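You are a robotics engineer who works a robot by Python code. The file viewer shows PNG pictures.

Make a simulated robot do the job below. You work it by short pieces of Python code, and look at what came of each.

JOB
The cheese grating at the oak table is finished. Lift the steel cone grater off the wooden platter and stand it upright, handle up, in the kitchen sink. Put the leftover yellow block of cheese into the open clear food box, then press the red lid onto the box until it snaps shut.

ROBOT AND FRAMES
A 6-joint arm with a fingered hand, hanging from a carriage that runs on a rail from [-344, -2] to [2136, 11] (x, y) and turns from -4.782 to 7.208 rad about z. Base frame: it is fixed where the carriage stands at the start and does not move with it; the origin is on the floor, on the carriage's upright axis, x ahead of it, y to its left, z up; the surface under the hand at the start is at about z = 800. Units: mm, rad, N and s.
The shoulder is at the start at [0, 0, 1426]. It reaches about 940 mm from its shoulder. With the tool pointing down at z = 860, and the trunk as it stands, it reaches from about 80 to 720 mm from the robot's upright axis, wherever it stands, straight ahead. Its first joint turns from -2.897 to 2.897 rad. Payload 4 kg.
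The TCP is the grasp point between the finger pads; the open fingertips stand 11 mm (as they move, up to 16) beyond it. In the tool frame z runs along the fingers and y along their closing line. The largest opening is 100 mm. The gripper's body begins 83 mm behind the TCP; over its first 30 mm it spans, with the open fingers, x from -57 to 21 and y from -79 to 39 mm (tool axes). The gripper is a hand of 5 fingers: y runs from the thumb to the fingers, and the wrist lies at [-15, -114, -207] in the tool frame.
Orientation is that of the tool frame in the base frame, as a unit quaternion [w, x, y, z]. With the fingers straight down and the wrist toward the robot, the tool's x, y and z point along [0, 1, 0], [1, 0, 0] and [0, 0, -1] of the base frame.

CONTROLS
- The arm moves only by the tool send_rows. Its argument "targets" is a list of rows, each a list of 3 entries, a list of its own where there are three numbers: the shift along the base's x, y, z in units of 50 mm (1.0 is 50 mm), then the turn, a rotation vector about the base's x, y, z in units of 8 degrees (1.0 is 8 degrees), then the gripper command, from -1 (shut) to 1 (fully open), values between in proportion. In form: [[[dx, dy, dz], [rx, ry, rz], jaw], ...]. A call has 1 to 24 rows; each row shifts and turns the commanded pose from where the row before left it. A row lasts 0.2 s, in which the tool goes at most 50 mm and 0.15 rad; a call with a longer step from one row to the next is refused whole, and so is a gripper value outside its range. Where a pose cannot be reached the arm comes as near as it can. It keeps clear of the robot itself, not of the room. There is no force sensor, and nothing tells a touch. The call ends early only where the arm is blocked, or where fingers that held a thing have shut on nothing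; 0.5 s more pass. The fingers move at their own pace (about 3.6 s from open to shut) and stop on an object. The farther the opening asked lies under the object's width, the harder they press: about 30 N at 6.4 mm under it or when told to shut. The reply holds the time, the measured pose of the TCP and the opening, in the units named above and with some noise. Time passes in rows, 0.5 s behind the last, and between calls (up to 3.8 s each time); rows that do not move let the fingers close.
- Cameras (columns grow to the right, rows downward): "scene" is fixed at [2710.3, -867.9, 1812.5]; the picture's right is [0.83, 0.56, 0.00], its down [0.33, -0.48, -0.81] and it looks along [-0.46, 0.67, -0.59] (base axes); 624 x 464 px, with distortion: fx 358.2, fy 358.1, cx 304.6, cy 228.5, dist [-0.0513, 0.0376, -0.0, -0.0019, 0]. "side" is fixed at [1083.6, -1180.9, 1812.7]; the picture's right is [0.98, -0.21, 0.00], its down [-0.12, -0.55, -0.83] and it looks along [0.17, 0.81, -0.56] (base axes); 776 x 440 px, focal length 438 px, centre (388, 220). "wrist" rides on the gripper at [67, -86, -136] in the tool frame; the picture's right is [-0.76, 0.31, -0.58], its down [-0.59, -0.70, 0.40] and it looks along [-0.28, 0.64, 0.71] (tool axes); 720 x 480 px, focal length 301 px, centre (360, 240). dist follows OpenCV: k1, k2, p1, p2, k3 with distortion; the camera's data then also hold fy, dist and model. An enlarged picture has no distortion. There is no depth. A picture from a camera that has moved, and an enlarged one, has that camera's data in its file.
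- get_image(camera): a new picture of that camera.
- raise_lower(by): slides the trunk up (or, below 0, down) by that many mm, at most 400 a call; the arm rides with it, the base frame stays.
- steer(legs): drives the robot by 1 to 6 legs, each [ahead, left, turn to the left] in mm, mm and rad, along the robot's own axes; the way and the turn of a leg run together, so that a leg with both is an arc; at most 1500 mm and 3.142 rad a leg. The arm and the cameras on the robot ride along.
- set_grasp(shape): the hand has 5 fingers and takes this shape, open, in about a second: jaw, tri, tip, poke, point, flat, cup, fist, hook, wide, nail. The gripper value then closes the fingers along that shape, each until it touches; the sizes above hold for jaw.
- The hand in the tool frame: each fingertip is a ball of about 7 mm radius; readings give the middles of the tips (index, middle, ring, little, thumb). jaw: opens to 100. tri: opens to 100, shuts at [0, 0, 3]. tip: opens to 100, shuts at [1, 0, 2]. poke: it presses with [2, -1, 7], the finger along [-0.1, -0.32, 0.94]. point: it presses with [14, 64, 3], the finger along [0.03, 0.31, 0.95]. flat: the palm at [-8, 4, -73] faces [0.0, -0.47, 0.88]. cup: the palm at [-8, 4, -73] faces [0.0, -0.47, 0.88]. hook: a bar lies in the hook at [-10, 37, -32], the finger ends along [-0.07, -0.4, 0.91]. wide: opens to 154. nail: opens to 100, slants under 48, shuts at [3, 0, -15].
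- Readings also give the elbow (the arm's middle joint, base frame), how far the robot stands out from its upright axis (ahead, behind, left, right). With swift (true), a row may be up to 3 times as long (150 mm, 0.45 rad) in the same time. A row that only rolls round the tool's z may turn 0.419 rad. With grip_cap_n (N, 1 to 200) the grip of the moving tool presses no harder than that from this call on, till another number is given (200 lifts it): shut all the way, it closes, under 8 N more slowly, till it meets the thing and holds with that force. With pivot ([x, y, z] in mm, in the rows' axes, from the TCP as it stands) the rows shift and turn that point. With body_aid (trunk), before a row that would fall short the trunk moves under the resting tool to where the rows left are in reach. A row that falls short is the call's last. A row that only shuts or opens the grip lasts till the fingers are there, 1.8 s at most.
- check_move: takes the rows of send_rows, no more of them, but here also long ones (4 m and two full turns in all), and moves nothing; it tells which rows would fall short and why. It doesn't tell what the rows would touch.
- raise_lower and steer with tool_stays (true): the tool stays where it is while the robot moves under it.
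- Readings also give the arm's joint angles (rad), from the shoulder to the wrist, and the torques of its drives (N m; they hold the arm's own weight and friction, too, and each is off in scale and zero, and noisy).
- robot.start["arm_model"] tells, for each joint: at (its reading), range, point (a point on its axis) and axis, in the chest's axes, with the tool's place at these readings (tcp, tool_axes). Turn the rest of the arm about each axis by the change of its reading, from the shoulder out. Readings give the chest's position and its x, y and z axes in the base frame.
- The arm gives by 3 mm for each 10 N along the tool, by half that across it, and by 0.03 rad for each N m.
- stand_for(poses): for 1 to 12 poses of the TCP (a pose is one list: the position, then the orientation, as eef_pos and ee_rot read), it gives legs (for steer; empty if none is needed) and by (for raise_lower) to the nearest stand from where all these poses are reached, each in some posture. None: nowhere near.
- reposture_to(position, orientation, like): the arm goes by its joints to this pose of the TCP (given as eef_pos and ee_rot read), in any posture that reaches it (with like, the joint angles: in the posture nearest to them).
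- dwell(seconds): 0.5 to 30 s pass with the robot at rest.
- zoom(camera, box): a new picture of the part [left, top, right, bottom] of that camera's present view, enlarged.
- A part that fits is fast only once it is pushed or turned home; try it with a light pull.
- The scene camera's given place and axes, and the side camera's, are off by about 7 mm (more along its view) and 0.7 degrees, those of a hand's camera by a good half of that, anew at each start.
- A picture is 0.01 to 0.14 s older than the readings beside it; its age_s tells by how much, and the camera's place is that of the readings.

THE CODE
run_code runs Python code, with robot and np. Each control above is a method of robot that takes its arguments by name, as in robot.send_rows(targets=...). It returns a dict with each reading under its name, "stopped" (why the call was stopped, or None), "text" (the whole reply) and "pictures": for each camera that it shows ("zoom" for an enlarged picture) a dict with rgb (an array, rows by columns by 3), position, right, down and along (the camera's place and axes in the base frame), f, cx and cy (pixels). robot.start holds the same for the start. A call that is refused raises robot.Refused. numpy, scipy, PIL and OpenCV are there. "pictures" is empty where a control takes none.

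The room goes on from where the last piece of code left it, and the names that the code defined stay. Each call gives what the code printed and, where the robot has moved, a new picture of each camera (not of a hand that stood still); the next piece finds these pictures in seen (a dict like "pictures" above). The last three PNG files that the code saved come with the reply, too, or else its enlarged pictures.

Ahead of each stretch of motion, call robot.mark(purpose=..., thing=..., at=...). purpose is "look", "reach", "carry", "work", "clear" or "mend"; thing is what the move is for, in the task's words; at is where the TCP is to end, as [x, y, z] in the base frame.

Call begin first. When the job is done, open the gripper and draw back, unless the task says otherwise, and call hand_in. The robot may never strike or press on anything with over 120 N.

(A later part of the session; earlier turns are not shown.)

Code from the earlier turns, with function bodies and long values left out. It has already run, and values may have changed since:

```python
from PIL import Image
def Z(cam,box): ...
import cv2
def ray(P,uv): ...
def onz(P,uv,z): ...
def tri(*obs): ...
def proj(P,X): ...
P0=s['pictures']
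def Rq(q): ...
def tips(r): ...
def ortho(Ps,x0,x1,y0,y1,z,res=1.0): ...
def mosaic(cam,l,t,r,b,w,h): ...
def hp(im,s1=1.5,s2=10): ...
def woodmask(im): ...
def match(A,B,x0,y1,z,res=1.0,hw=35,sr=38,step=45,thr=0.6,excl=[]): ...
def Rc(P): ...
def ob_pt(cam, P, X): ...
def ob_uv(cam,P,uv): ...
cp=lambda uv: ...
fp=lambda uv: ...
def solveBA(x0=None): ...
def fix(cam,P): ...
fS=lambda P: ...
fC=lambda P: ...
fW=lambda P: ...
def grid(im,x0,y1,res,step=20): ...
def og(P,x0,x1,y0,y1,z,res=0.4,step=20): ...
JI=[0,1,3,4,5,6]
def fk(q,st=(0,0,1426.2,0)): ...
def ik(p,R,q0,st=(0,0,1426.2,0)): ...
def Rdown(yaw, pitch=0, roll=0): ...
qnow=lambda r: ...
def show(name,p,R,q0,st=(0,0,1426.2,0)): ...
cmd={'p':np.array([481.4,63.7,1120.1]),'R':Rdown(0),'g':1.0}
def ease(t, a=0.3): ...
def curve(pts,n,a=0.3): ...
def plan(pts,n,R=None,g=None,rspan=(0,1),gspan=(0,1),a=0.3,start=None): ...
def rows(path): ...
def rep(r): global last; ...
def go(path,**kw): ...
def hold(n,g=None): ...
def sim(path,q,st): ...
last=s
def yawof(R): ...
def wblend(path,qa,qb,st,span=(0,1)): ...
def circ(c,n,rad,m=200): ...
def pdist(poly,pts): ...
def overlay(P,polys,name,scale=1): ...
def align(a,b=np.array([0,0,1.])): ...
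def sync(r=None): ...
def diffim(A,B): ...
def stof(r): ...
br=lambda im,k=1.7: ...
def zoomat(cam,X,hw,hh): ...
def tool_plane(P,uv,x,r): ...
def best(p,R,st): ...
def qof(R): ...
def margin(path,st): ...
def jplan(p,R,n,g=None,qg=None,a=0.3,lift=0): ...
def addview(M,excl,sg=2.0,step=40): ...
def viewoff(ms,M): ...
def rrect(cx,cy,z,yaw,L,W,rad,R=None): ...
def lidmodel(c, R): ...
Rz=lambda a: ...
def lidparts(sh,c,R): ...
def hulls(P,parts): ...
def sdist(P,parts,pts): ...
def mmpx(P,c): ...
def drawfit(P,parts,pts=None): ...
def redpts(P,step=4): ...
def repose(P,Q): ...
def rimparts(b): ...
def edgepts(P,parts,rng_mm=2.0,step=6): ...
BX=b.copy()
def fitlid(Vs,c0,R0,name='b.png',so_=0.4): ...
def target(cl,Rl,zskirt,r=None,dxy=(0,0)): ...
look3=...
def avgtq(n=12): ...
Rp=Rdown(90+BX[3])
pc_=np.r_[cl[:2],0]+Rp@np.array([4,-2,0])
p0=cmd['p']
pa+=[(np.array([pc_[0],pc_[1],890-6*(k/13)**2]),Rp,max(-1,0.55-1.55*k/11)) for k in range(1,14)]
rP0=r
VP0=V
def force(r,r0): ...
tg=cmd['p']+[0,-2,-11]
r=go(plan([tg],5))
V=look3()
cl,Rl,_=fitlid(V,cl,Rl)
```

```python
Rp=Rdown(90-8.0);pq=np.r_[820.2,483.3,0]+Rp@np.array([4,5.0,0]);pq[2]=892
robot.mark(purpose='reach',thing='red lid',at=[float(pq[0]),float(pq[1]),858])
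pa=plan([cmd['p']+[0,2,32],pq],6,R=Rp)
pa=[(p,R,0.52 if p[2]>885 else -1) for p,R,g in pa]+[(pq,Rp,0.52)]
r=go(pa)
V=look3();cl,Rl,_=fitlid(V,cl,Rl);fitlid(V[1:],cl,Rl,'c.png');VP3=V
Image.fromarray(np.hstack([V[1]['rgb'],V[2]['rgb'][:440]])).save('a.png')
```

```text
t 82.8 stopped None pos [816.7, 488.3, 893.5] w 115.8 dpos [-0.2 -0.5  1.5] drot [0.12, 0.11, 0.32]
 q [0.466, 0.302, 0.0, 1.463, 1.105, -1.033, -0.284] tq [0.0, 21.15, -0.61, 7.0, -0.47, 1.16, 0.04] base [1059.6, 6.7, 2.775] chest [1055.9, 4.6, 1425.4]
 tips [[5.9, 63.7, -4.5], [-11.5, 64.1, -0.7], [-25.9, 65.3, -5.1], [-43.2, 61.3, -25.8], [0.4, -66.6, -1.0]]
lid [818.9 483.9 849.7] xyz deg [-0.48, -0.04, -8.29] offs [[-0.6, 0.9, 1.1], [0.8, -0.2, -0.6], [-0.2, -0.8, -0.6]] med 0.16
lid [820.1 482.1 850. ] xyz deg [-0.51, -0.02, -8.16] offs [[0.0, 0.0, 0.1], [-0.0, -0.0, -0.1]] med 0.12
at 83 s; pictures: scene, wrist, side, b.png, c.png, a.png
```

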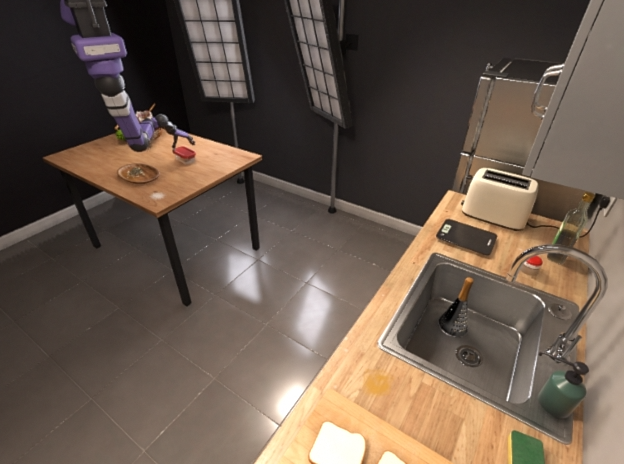

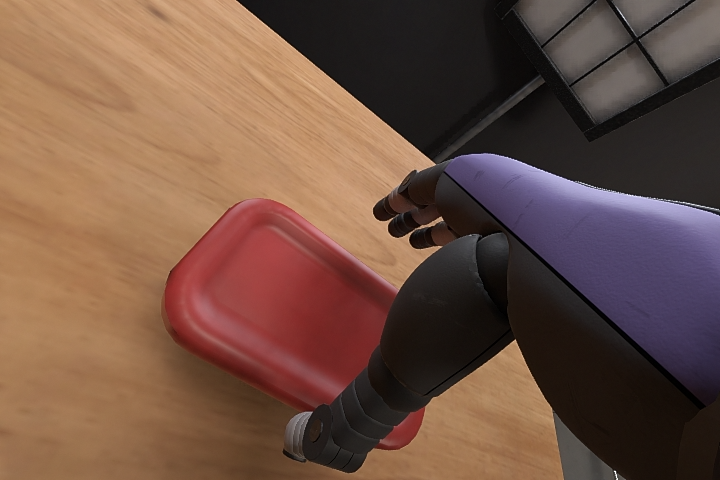

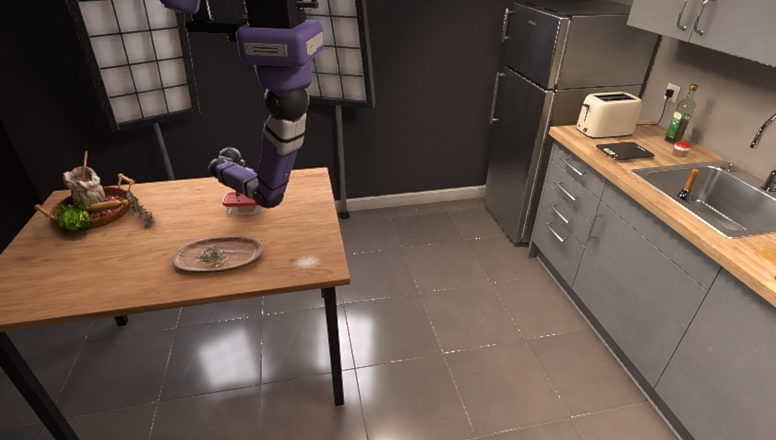

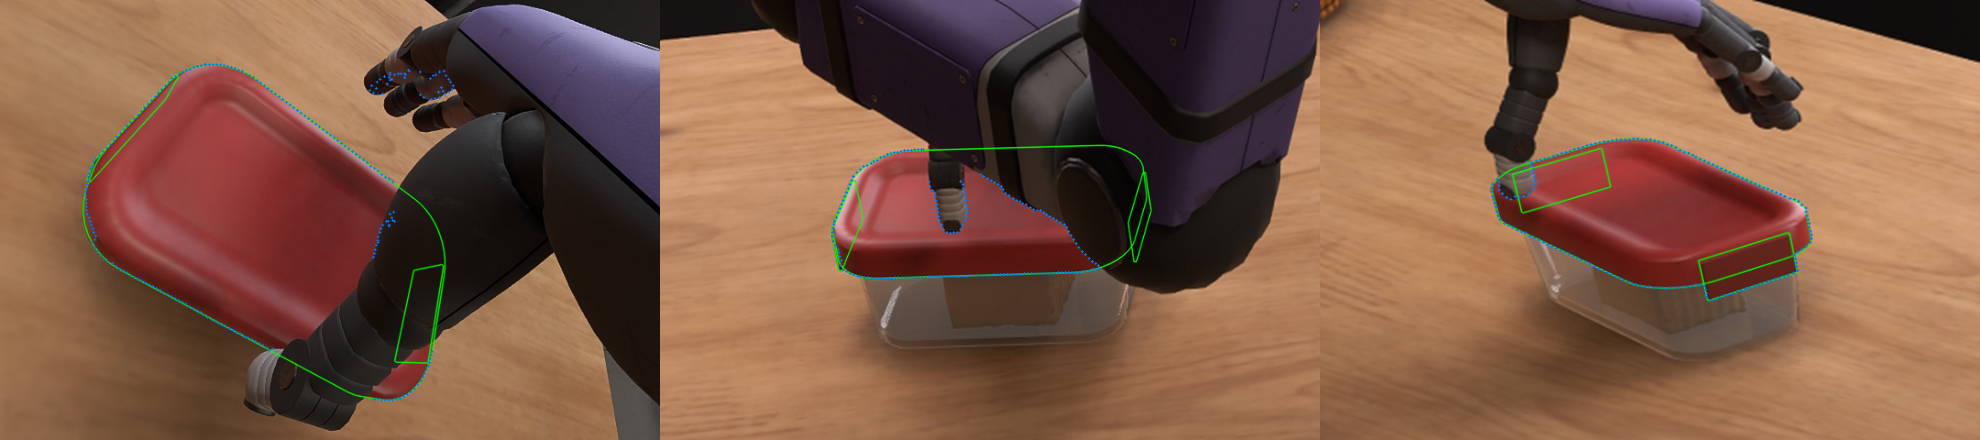

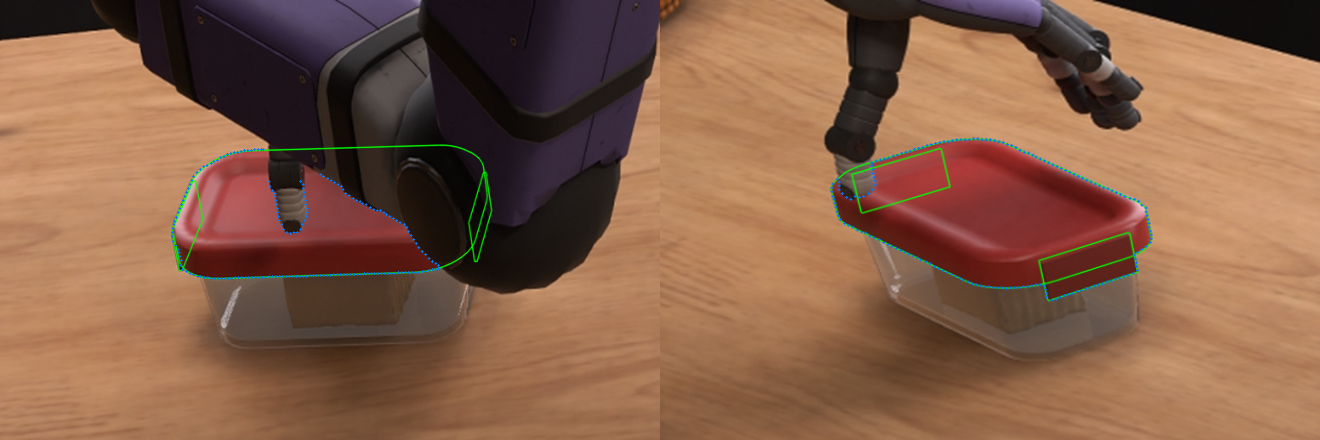

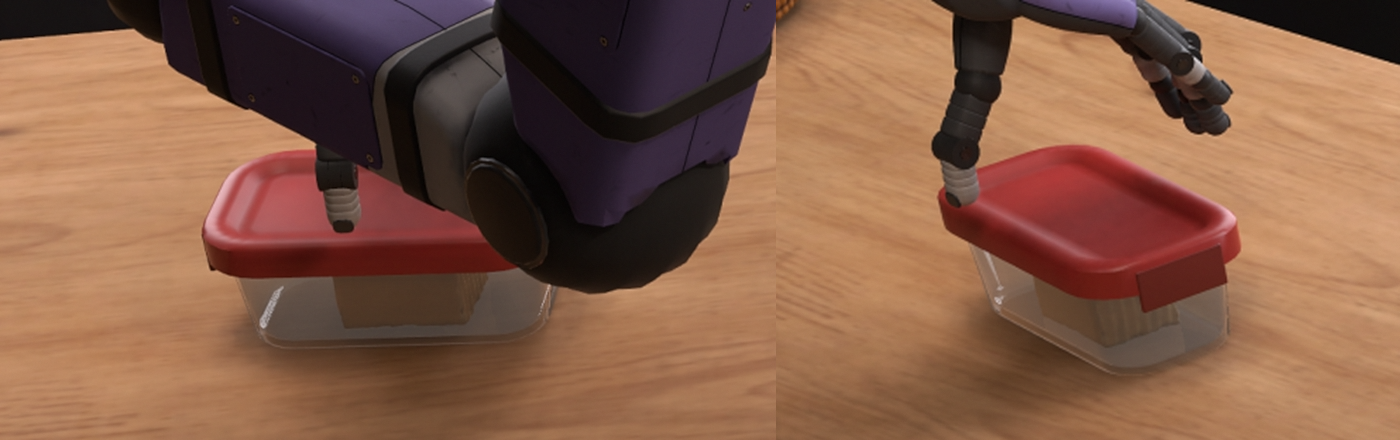

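```python
pq=np.r_[cl[:2],0]+Rp@np.array([4,3.5,0]);pq[2]=858.5
r=go(plan([pq],5,g=0.42))
r=go(hold(1,g=-1),grip_cap_n=10);rT0=r
VT0=look3();fitlid(VT0[1:],cl,Rl,'c.png')
robot.mark(purpose='work',thing='red lid',at=(pq+[0,0,7]).tolist())
r=go(plan([pq+[0,0,7]],4));print('F',force(r,rT0))
V=look3();fitlid(V[1:],cl+[0,0,5],Rl,'c.png')
def diffim(A,B,k=1.0):
    a=cv2.cvtColor(A['rgb'],cv2.COLOR_RGB2GRAY);b=cv2.cvtColor(B['rgb'],cv2.COLOR_RGB2GRAY);return np.clip(np.dstack([a,b,b])*k,0,255).astype(np.uint8)
Image.fromarray(np.vstack([np.hstack([X[1]['rgb'],X[2]['rgb'][:440]]) for X in (VT0,V)])).save('a.png')
Image.fromarray(np.hstack([diffim(VT0[1],V[1],1.3),diffim(VT0[2],V[2],1.3)[:440]])).save('b.png')
```

```text
t 84.3 stopped None pos [815.1, 489.6, 859.9] w 110.5 dpos [-0.3  1.7  1.4] drot [-0.22, 0.13, -0.26]
 q [0.476, 0.284, 0.0, 1.372, 0.958, -0.979, -0.112] tq [0.39, 19.83, -0.49, 7.06, -0.3, 1.29, 0.06] base [1059.6, 6.7, 2.775] chest [1055.9, 4.6, 1425.4]
 tips [[5.7, 57.5, -3.1], [-11.0, 59.7, 1.5], [-26.5, 60.4, -2.4], [-42.9, 56.4, -23.4], [0.1, -58.6, 0.4]]
t 85.8 stopped None pos [815.2, 489.5, 859.9] w 95.9 dpos [-0.2  1.6  1.4] drot [-0.1, 0.24, -0.02]
 q [0.476, 0.284, 0.0, 1.372, 0.956, -0.979, -0.112] tq [0.08, 20.23, -0.8, 7.35, -0.35, 0.97, 0.06] base [1059.6, 6.7, 2.775] chest [1055.9, 4.6, 1425.5]
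 tips [[6.3, 53.8, -0.1], [-11.0, 51.8, 3.8], [-26.4, 53.7, 0.7], [-42.8, 46.4, -16.7], [0.0, -56.3, 2.8]]
lid [820.5 484.1 850. ] xyz deg [-0.43, -0.03, -9.02] offs [[-0.0, 0.0, 0.1], [0.0, -0.0, -0.1]] med 0.14
t 87.1 stopped None pos [814.5, 488.2, 868.1] w 95.9 dpos [-0.9  0.3  2.6] drot [0.02, 0.23, -0.02]
 q [0.469, 0.284, 0.0, 1.395, 0.993, -0.99, -0.147] tq [-0.04, 21.61, -0.58, 8.06, -0.26, 1.57, -0.01] base [1059.6, 6.7, 2.775] chest [1055.9, 4.4, 1425.4]
 tips [[6.3, 53.8, -0.1], [-11.0, 51.8, 3.8], [-26.4, 52.5, 1.3], [-42.8, 46.4, -16.7], [0.0, -56.3, 2.8]]
F [-1.  -0.5 -3. ]
lid [820.4 482.3 856.4] xyz deg [-0.22, -0.53, -9.18] offs [[-0.0, 0.0, 0.1], [0.0, -0.0, -0.1]] med 0.16
at 87 s; pictures: scene, wrist, side, c.png, a.png, b.png
```

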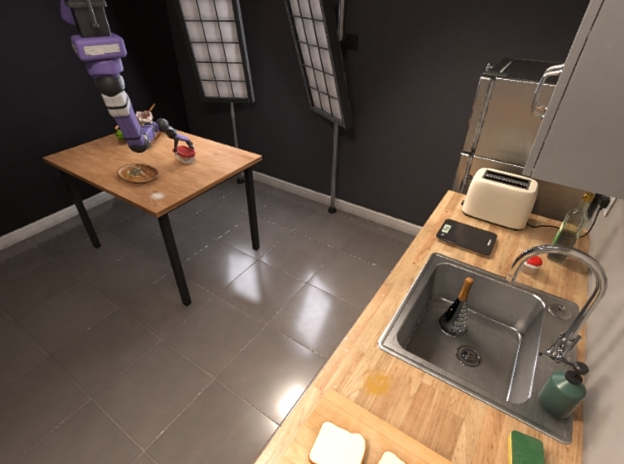

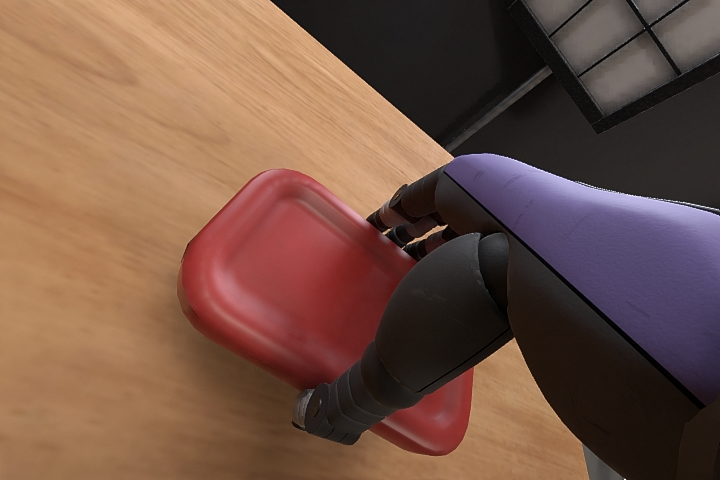

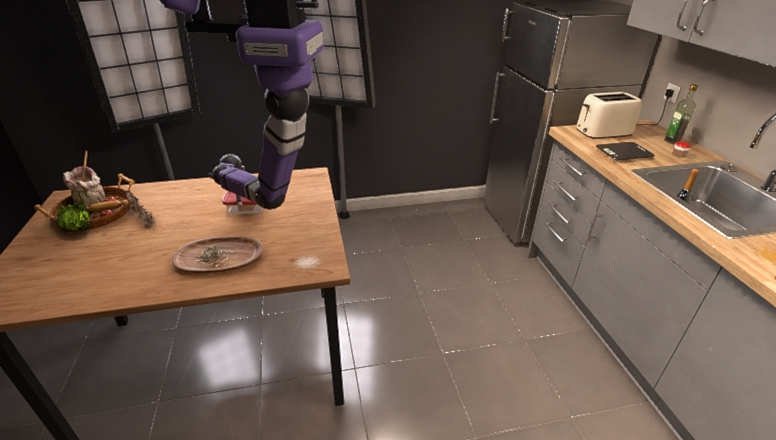

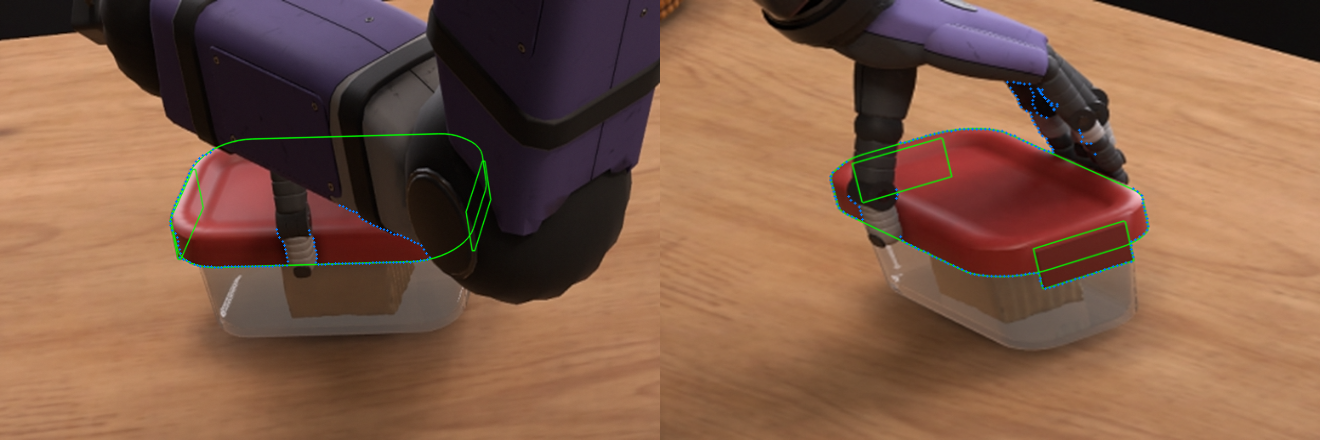

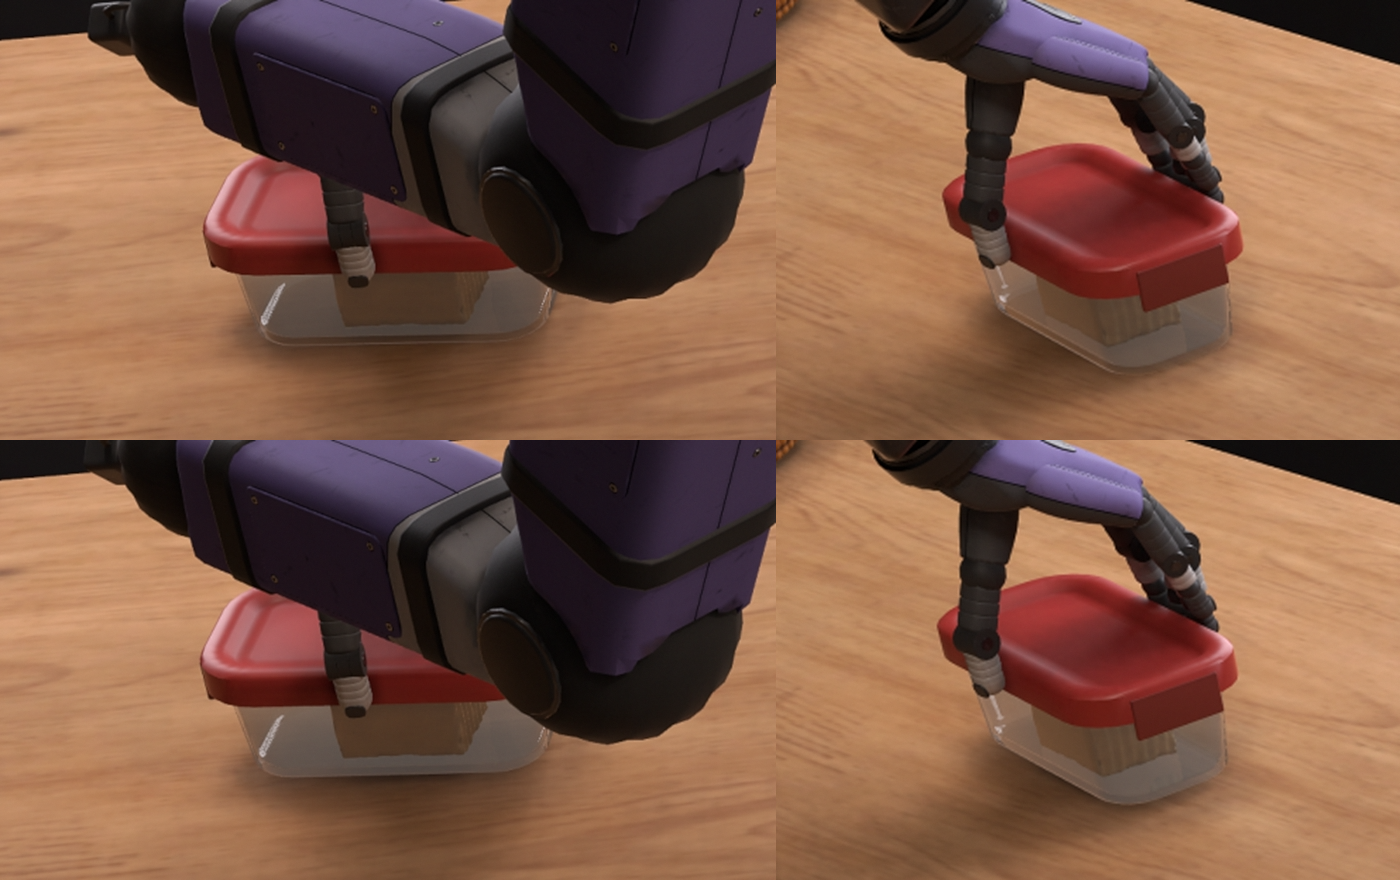

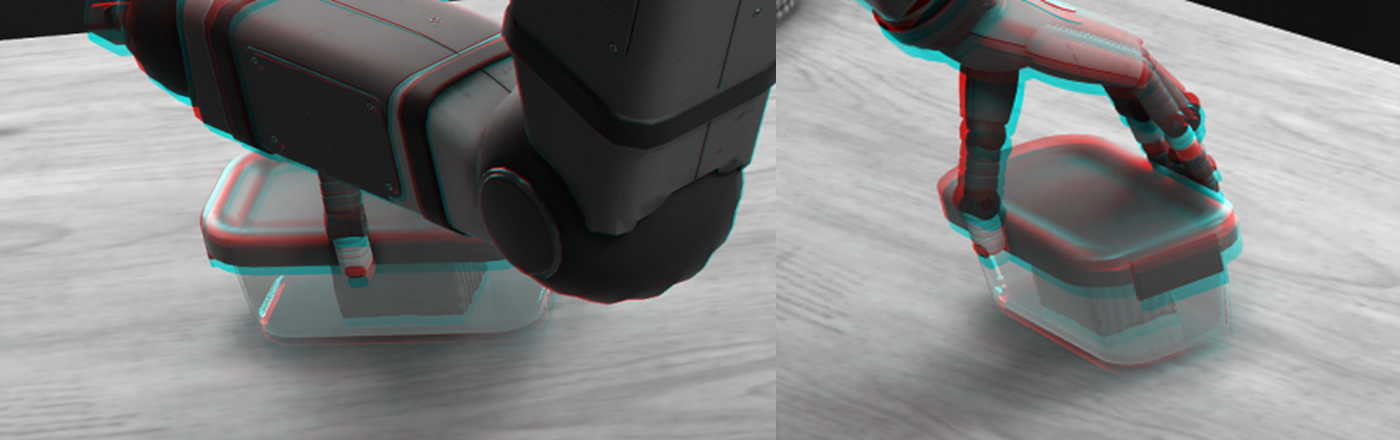

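```python
robot.mark(purpose='carry',thing='clear food box',at=pq.tolist())
r=go(plan([pq+[0,0,-0.5]],4))
robot.mark(purpose='clear',thing='red lid',at=[822,470,985])
r=go(hold(1,g=0.7))
pa=plan([cmd['p']+[0,0,25],cmd['p']+[0,0,80],[822,470,985]],9,R=Rdown(108),g=1,rspan=(0.25,1),gspan=(0,0.6))
c=robot.check_move(targets=rows(pa))['text'];print(c,margin(pa,stof(last)))
if c.startswith('every'):r=go(pa)
V=[zoomat('side',np.r_[BX[:2],840],42,26),zoomat('scene',np.r_[BX[:2],840],24,18)]
fitlid(V,cl,Rl,'c.png')
G=zoomat('scene',[2682,161,850],60,48);G2=zoomat('side',[2682,161,920],45,30)
Image.fromarray(np.vstack([np.hstack([V[0]['rgb'],V[1]['rgb'][:440]]),np.hstack([G2['rgb'],G['rgb'][:440]])])).save('a.png')
n1=robot.get_image(camera='side')['pictures']['side'];n2=robot.get_image(camera='scene')['pictures']['scene']
Image.fromarray(np.hstack([diffim(P0['side'],n1,1.2),diffim(P0['scene'],n2,1.2)[24:]])).save('b.png')
```

```text
t 88.2 stopped None pos [814.1, 489.6, 861.9] w 94.7 dpos [-1.3  1.7  3.9] drot [0.02, 0.23, -0.02]
 q [0.475, 0.281, 0.0, 1.377, 0.96, -0.977, -0.112] tq [0.91, 19.53, -0.71, 6.71, -0.24, 1.41, 0.08] base [1059.6, 6.7, 2.775] chest [1055.8, 4.5, 1425.5]
 tips [[5.7, 54.0, 1.1], [-10.9, 50.6, 3.5], [-27.0, 51.8, -0.5], [-42.8, 46.4, -16.7], [-0.5, -57.5, 3.4]]
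t 89.6 stopped None pos [815.8, 487.1, 860.3] w 130.4 dpos [ 0.4 -0.8  2.3] drot [0.02, 0.23, -0.02]
 q [0.475, 0.279, 0.0, 1.377, 0.96, -0.977, -0.112] tq [-0.05, 20.88, -0.82, 7.17, -0.21, 1.21, 0.07] base [1059.6, 6.7, 2.775] chest [1055.9, 4.6, 1425.4]
 tips [[5.7, 70.8, -10.0], [-10.6, 72.9, -5.7], [-28.4, 72.2, -9.8], [-43.6, 67.7, -31.5], [0.2, -73.9, -4.3]]
every row is in reach
fingertips at the last pose, as now bent (base frame): [[794.0, 537.0, 997.0], [810.0, 544.0, 993.0], [826.0, 549.0, 997.0], [843.0, 548.0, 1019.0], [845.0, 401.0, 991.0]] 0.14
t 91.9 stopped None pos [820.4, 471.1, 986.3] w 151.8 dpos [-1.6  1.1  1.3] drot [0.23, 0.04, 0.06]
 q [0.543, 0.304, 0.0, 1.824, 1.274, -1.356, -0.991] tq [-0.34, 19.96, -0.51, 6.46, -0.84, 0.67, 0.03] base [1059.6, 6.7, 2.775] chest [1055.8, 4.7, 1425.5]
 tips [[6.9, 82.0, -19.9], [-11.1, 83.8, -15.7], [-27.9, 84.1, -20.3], [-47.0, 75.8, -41.3], [-1.8, -83.8, -12.8]]
lid [820.1 482.6 850. ] xyz deg [-0.36, -0.06, -9.25] offs [[0.0, 0.0, 0.2], [-0.0, -0.0, -0.2]] med 0.11
at 92 s; pictures: scene, wrist, side, c.png, a.png, b.png
```

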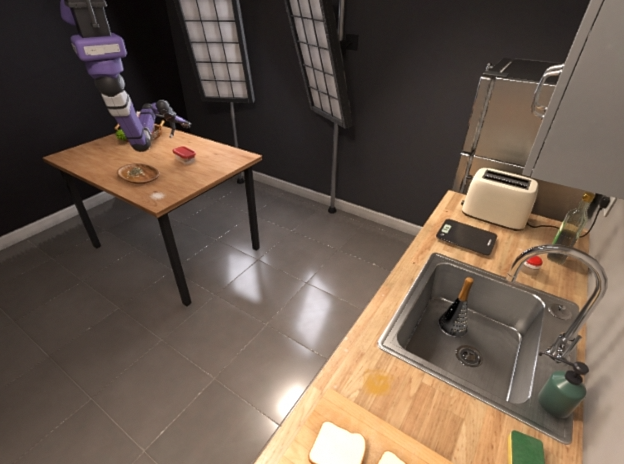

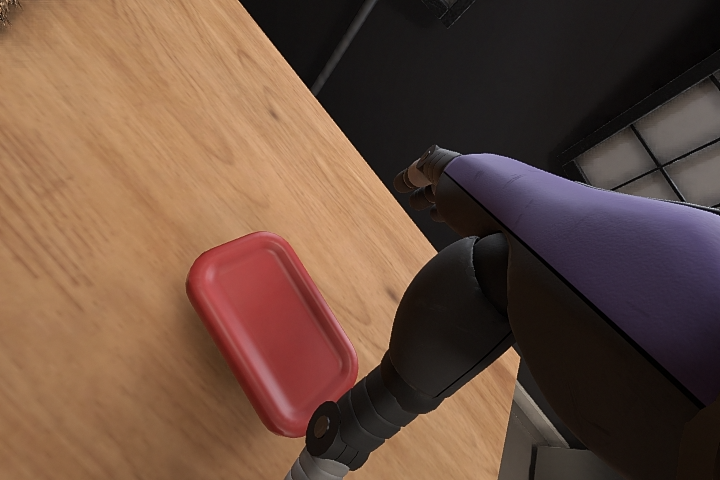

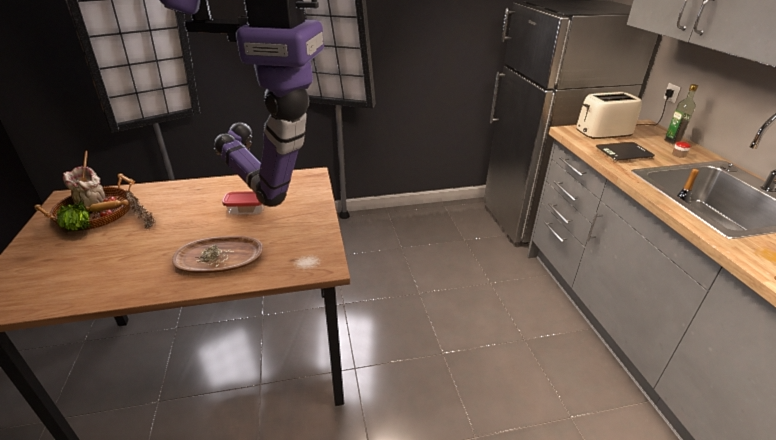

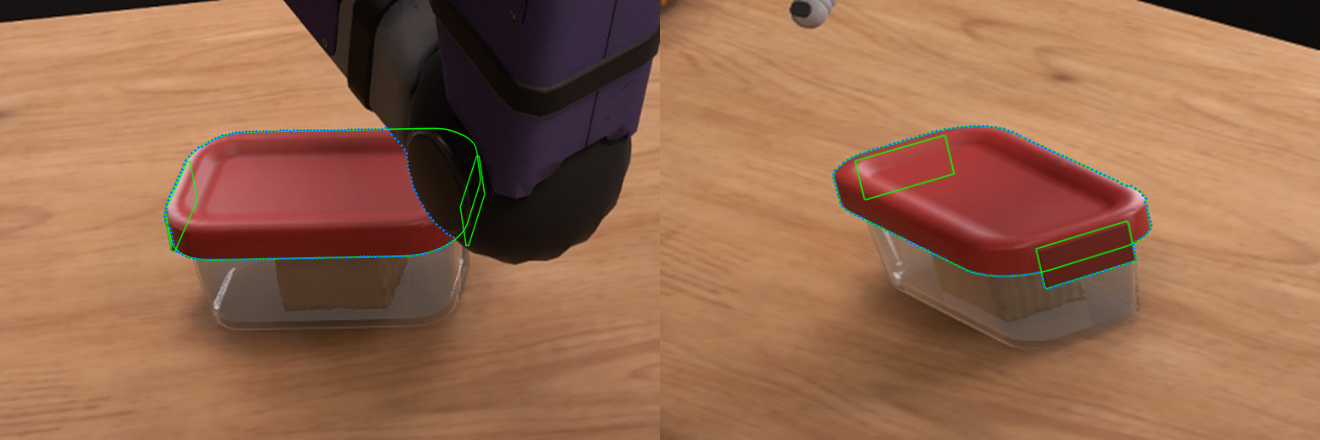

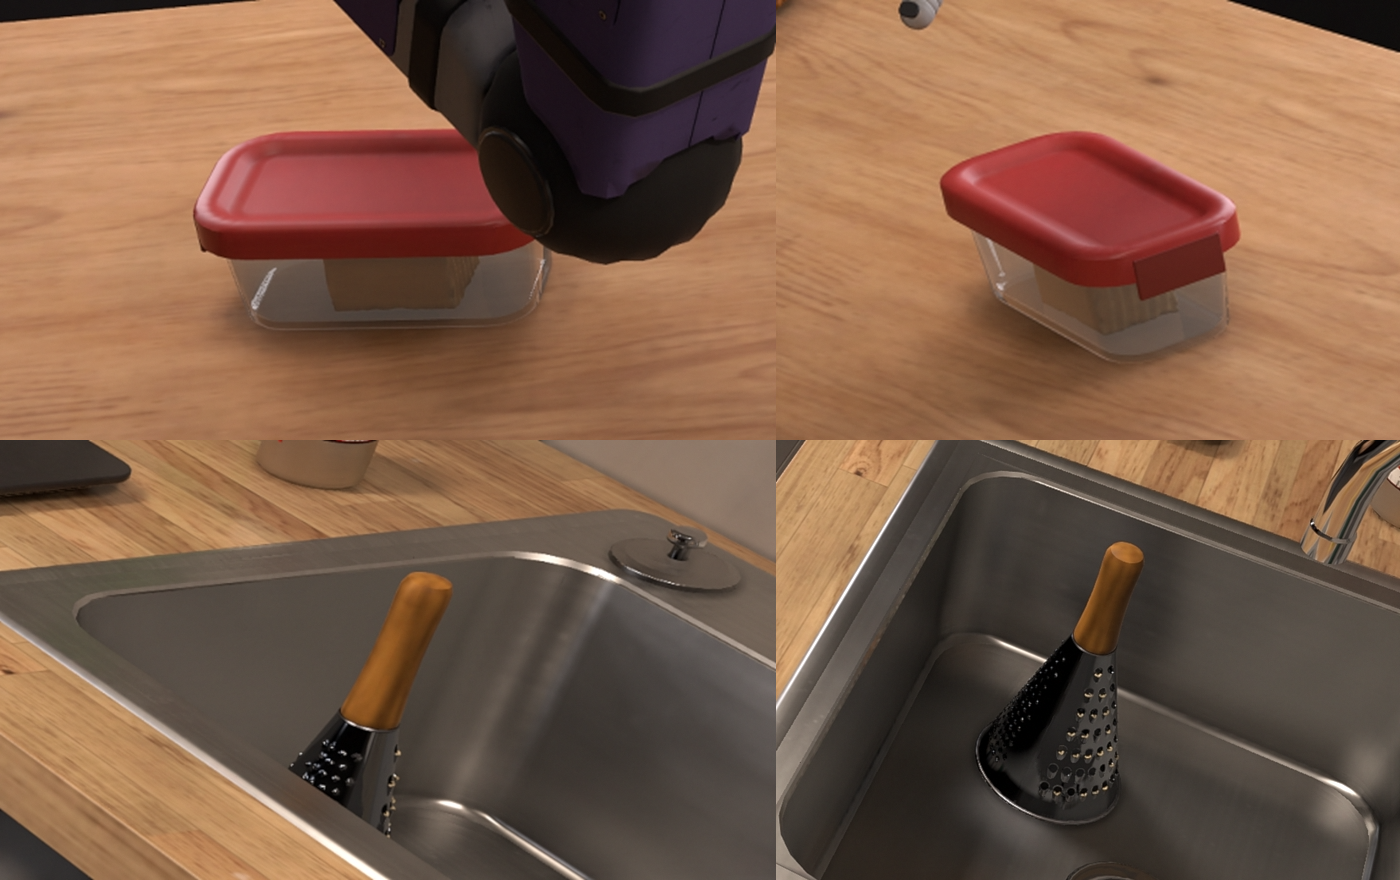

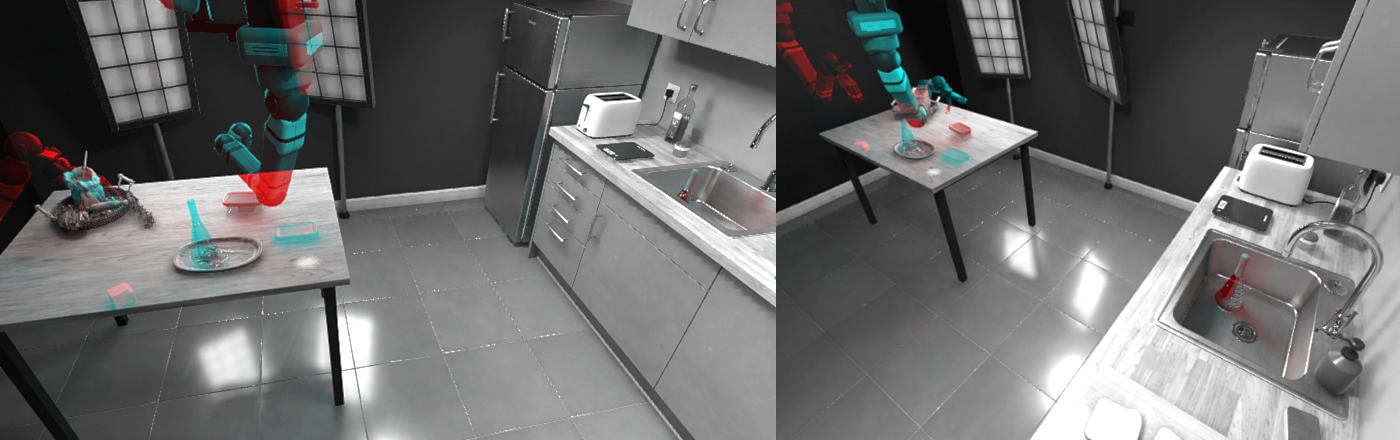

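Request:
hand_in()

```text
Handed in.
```

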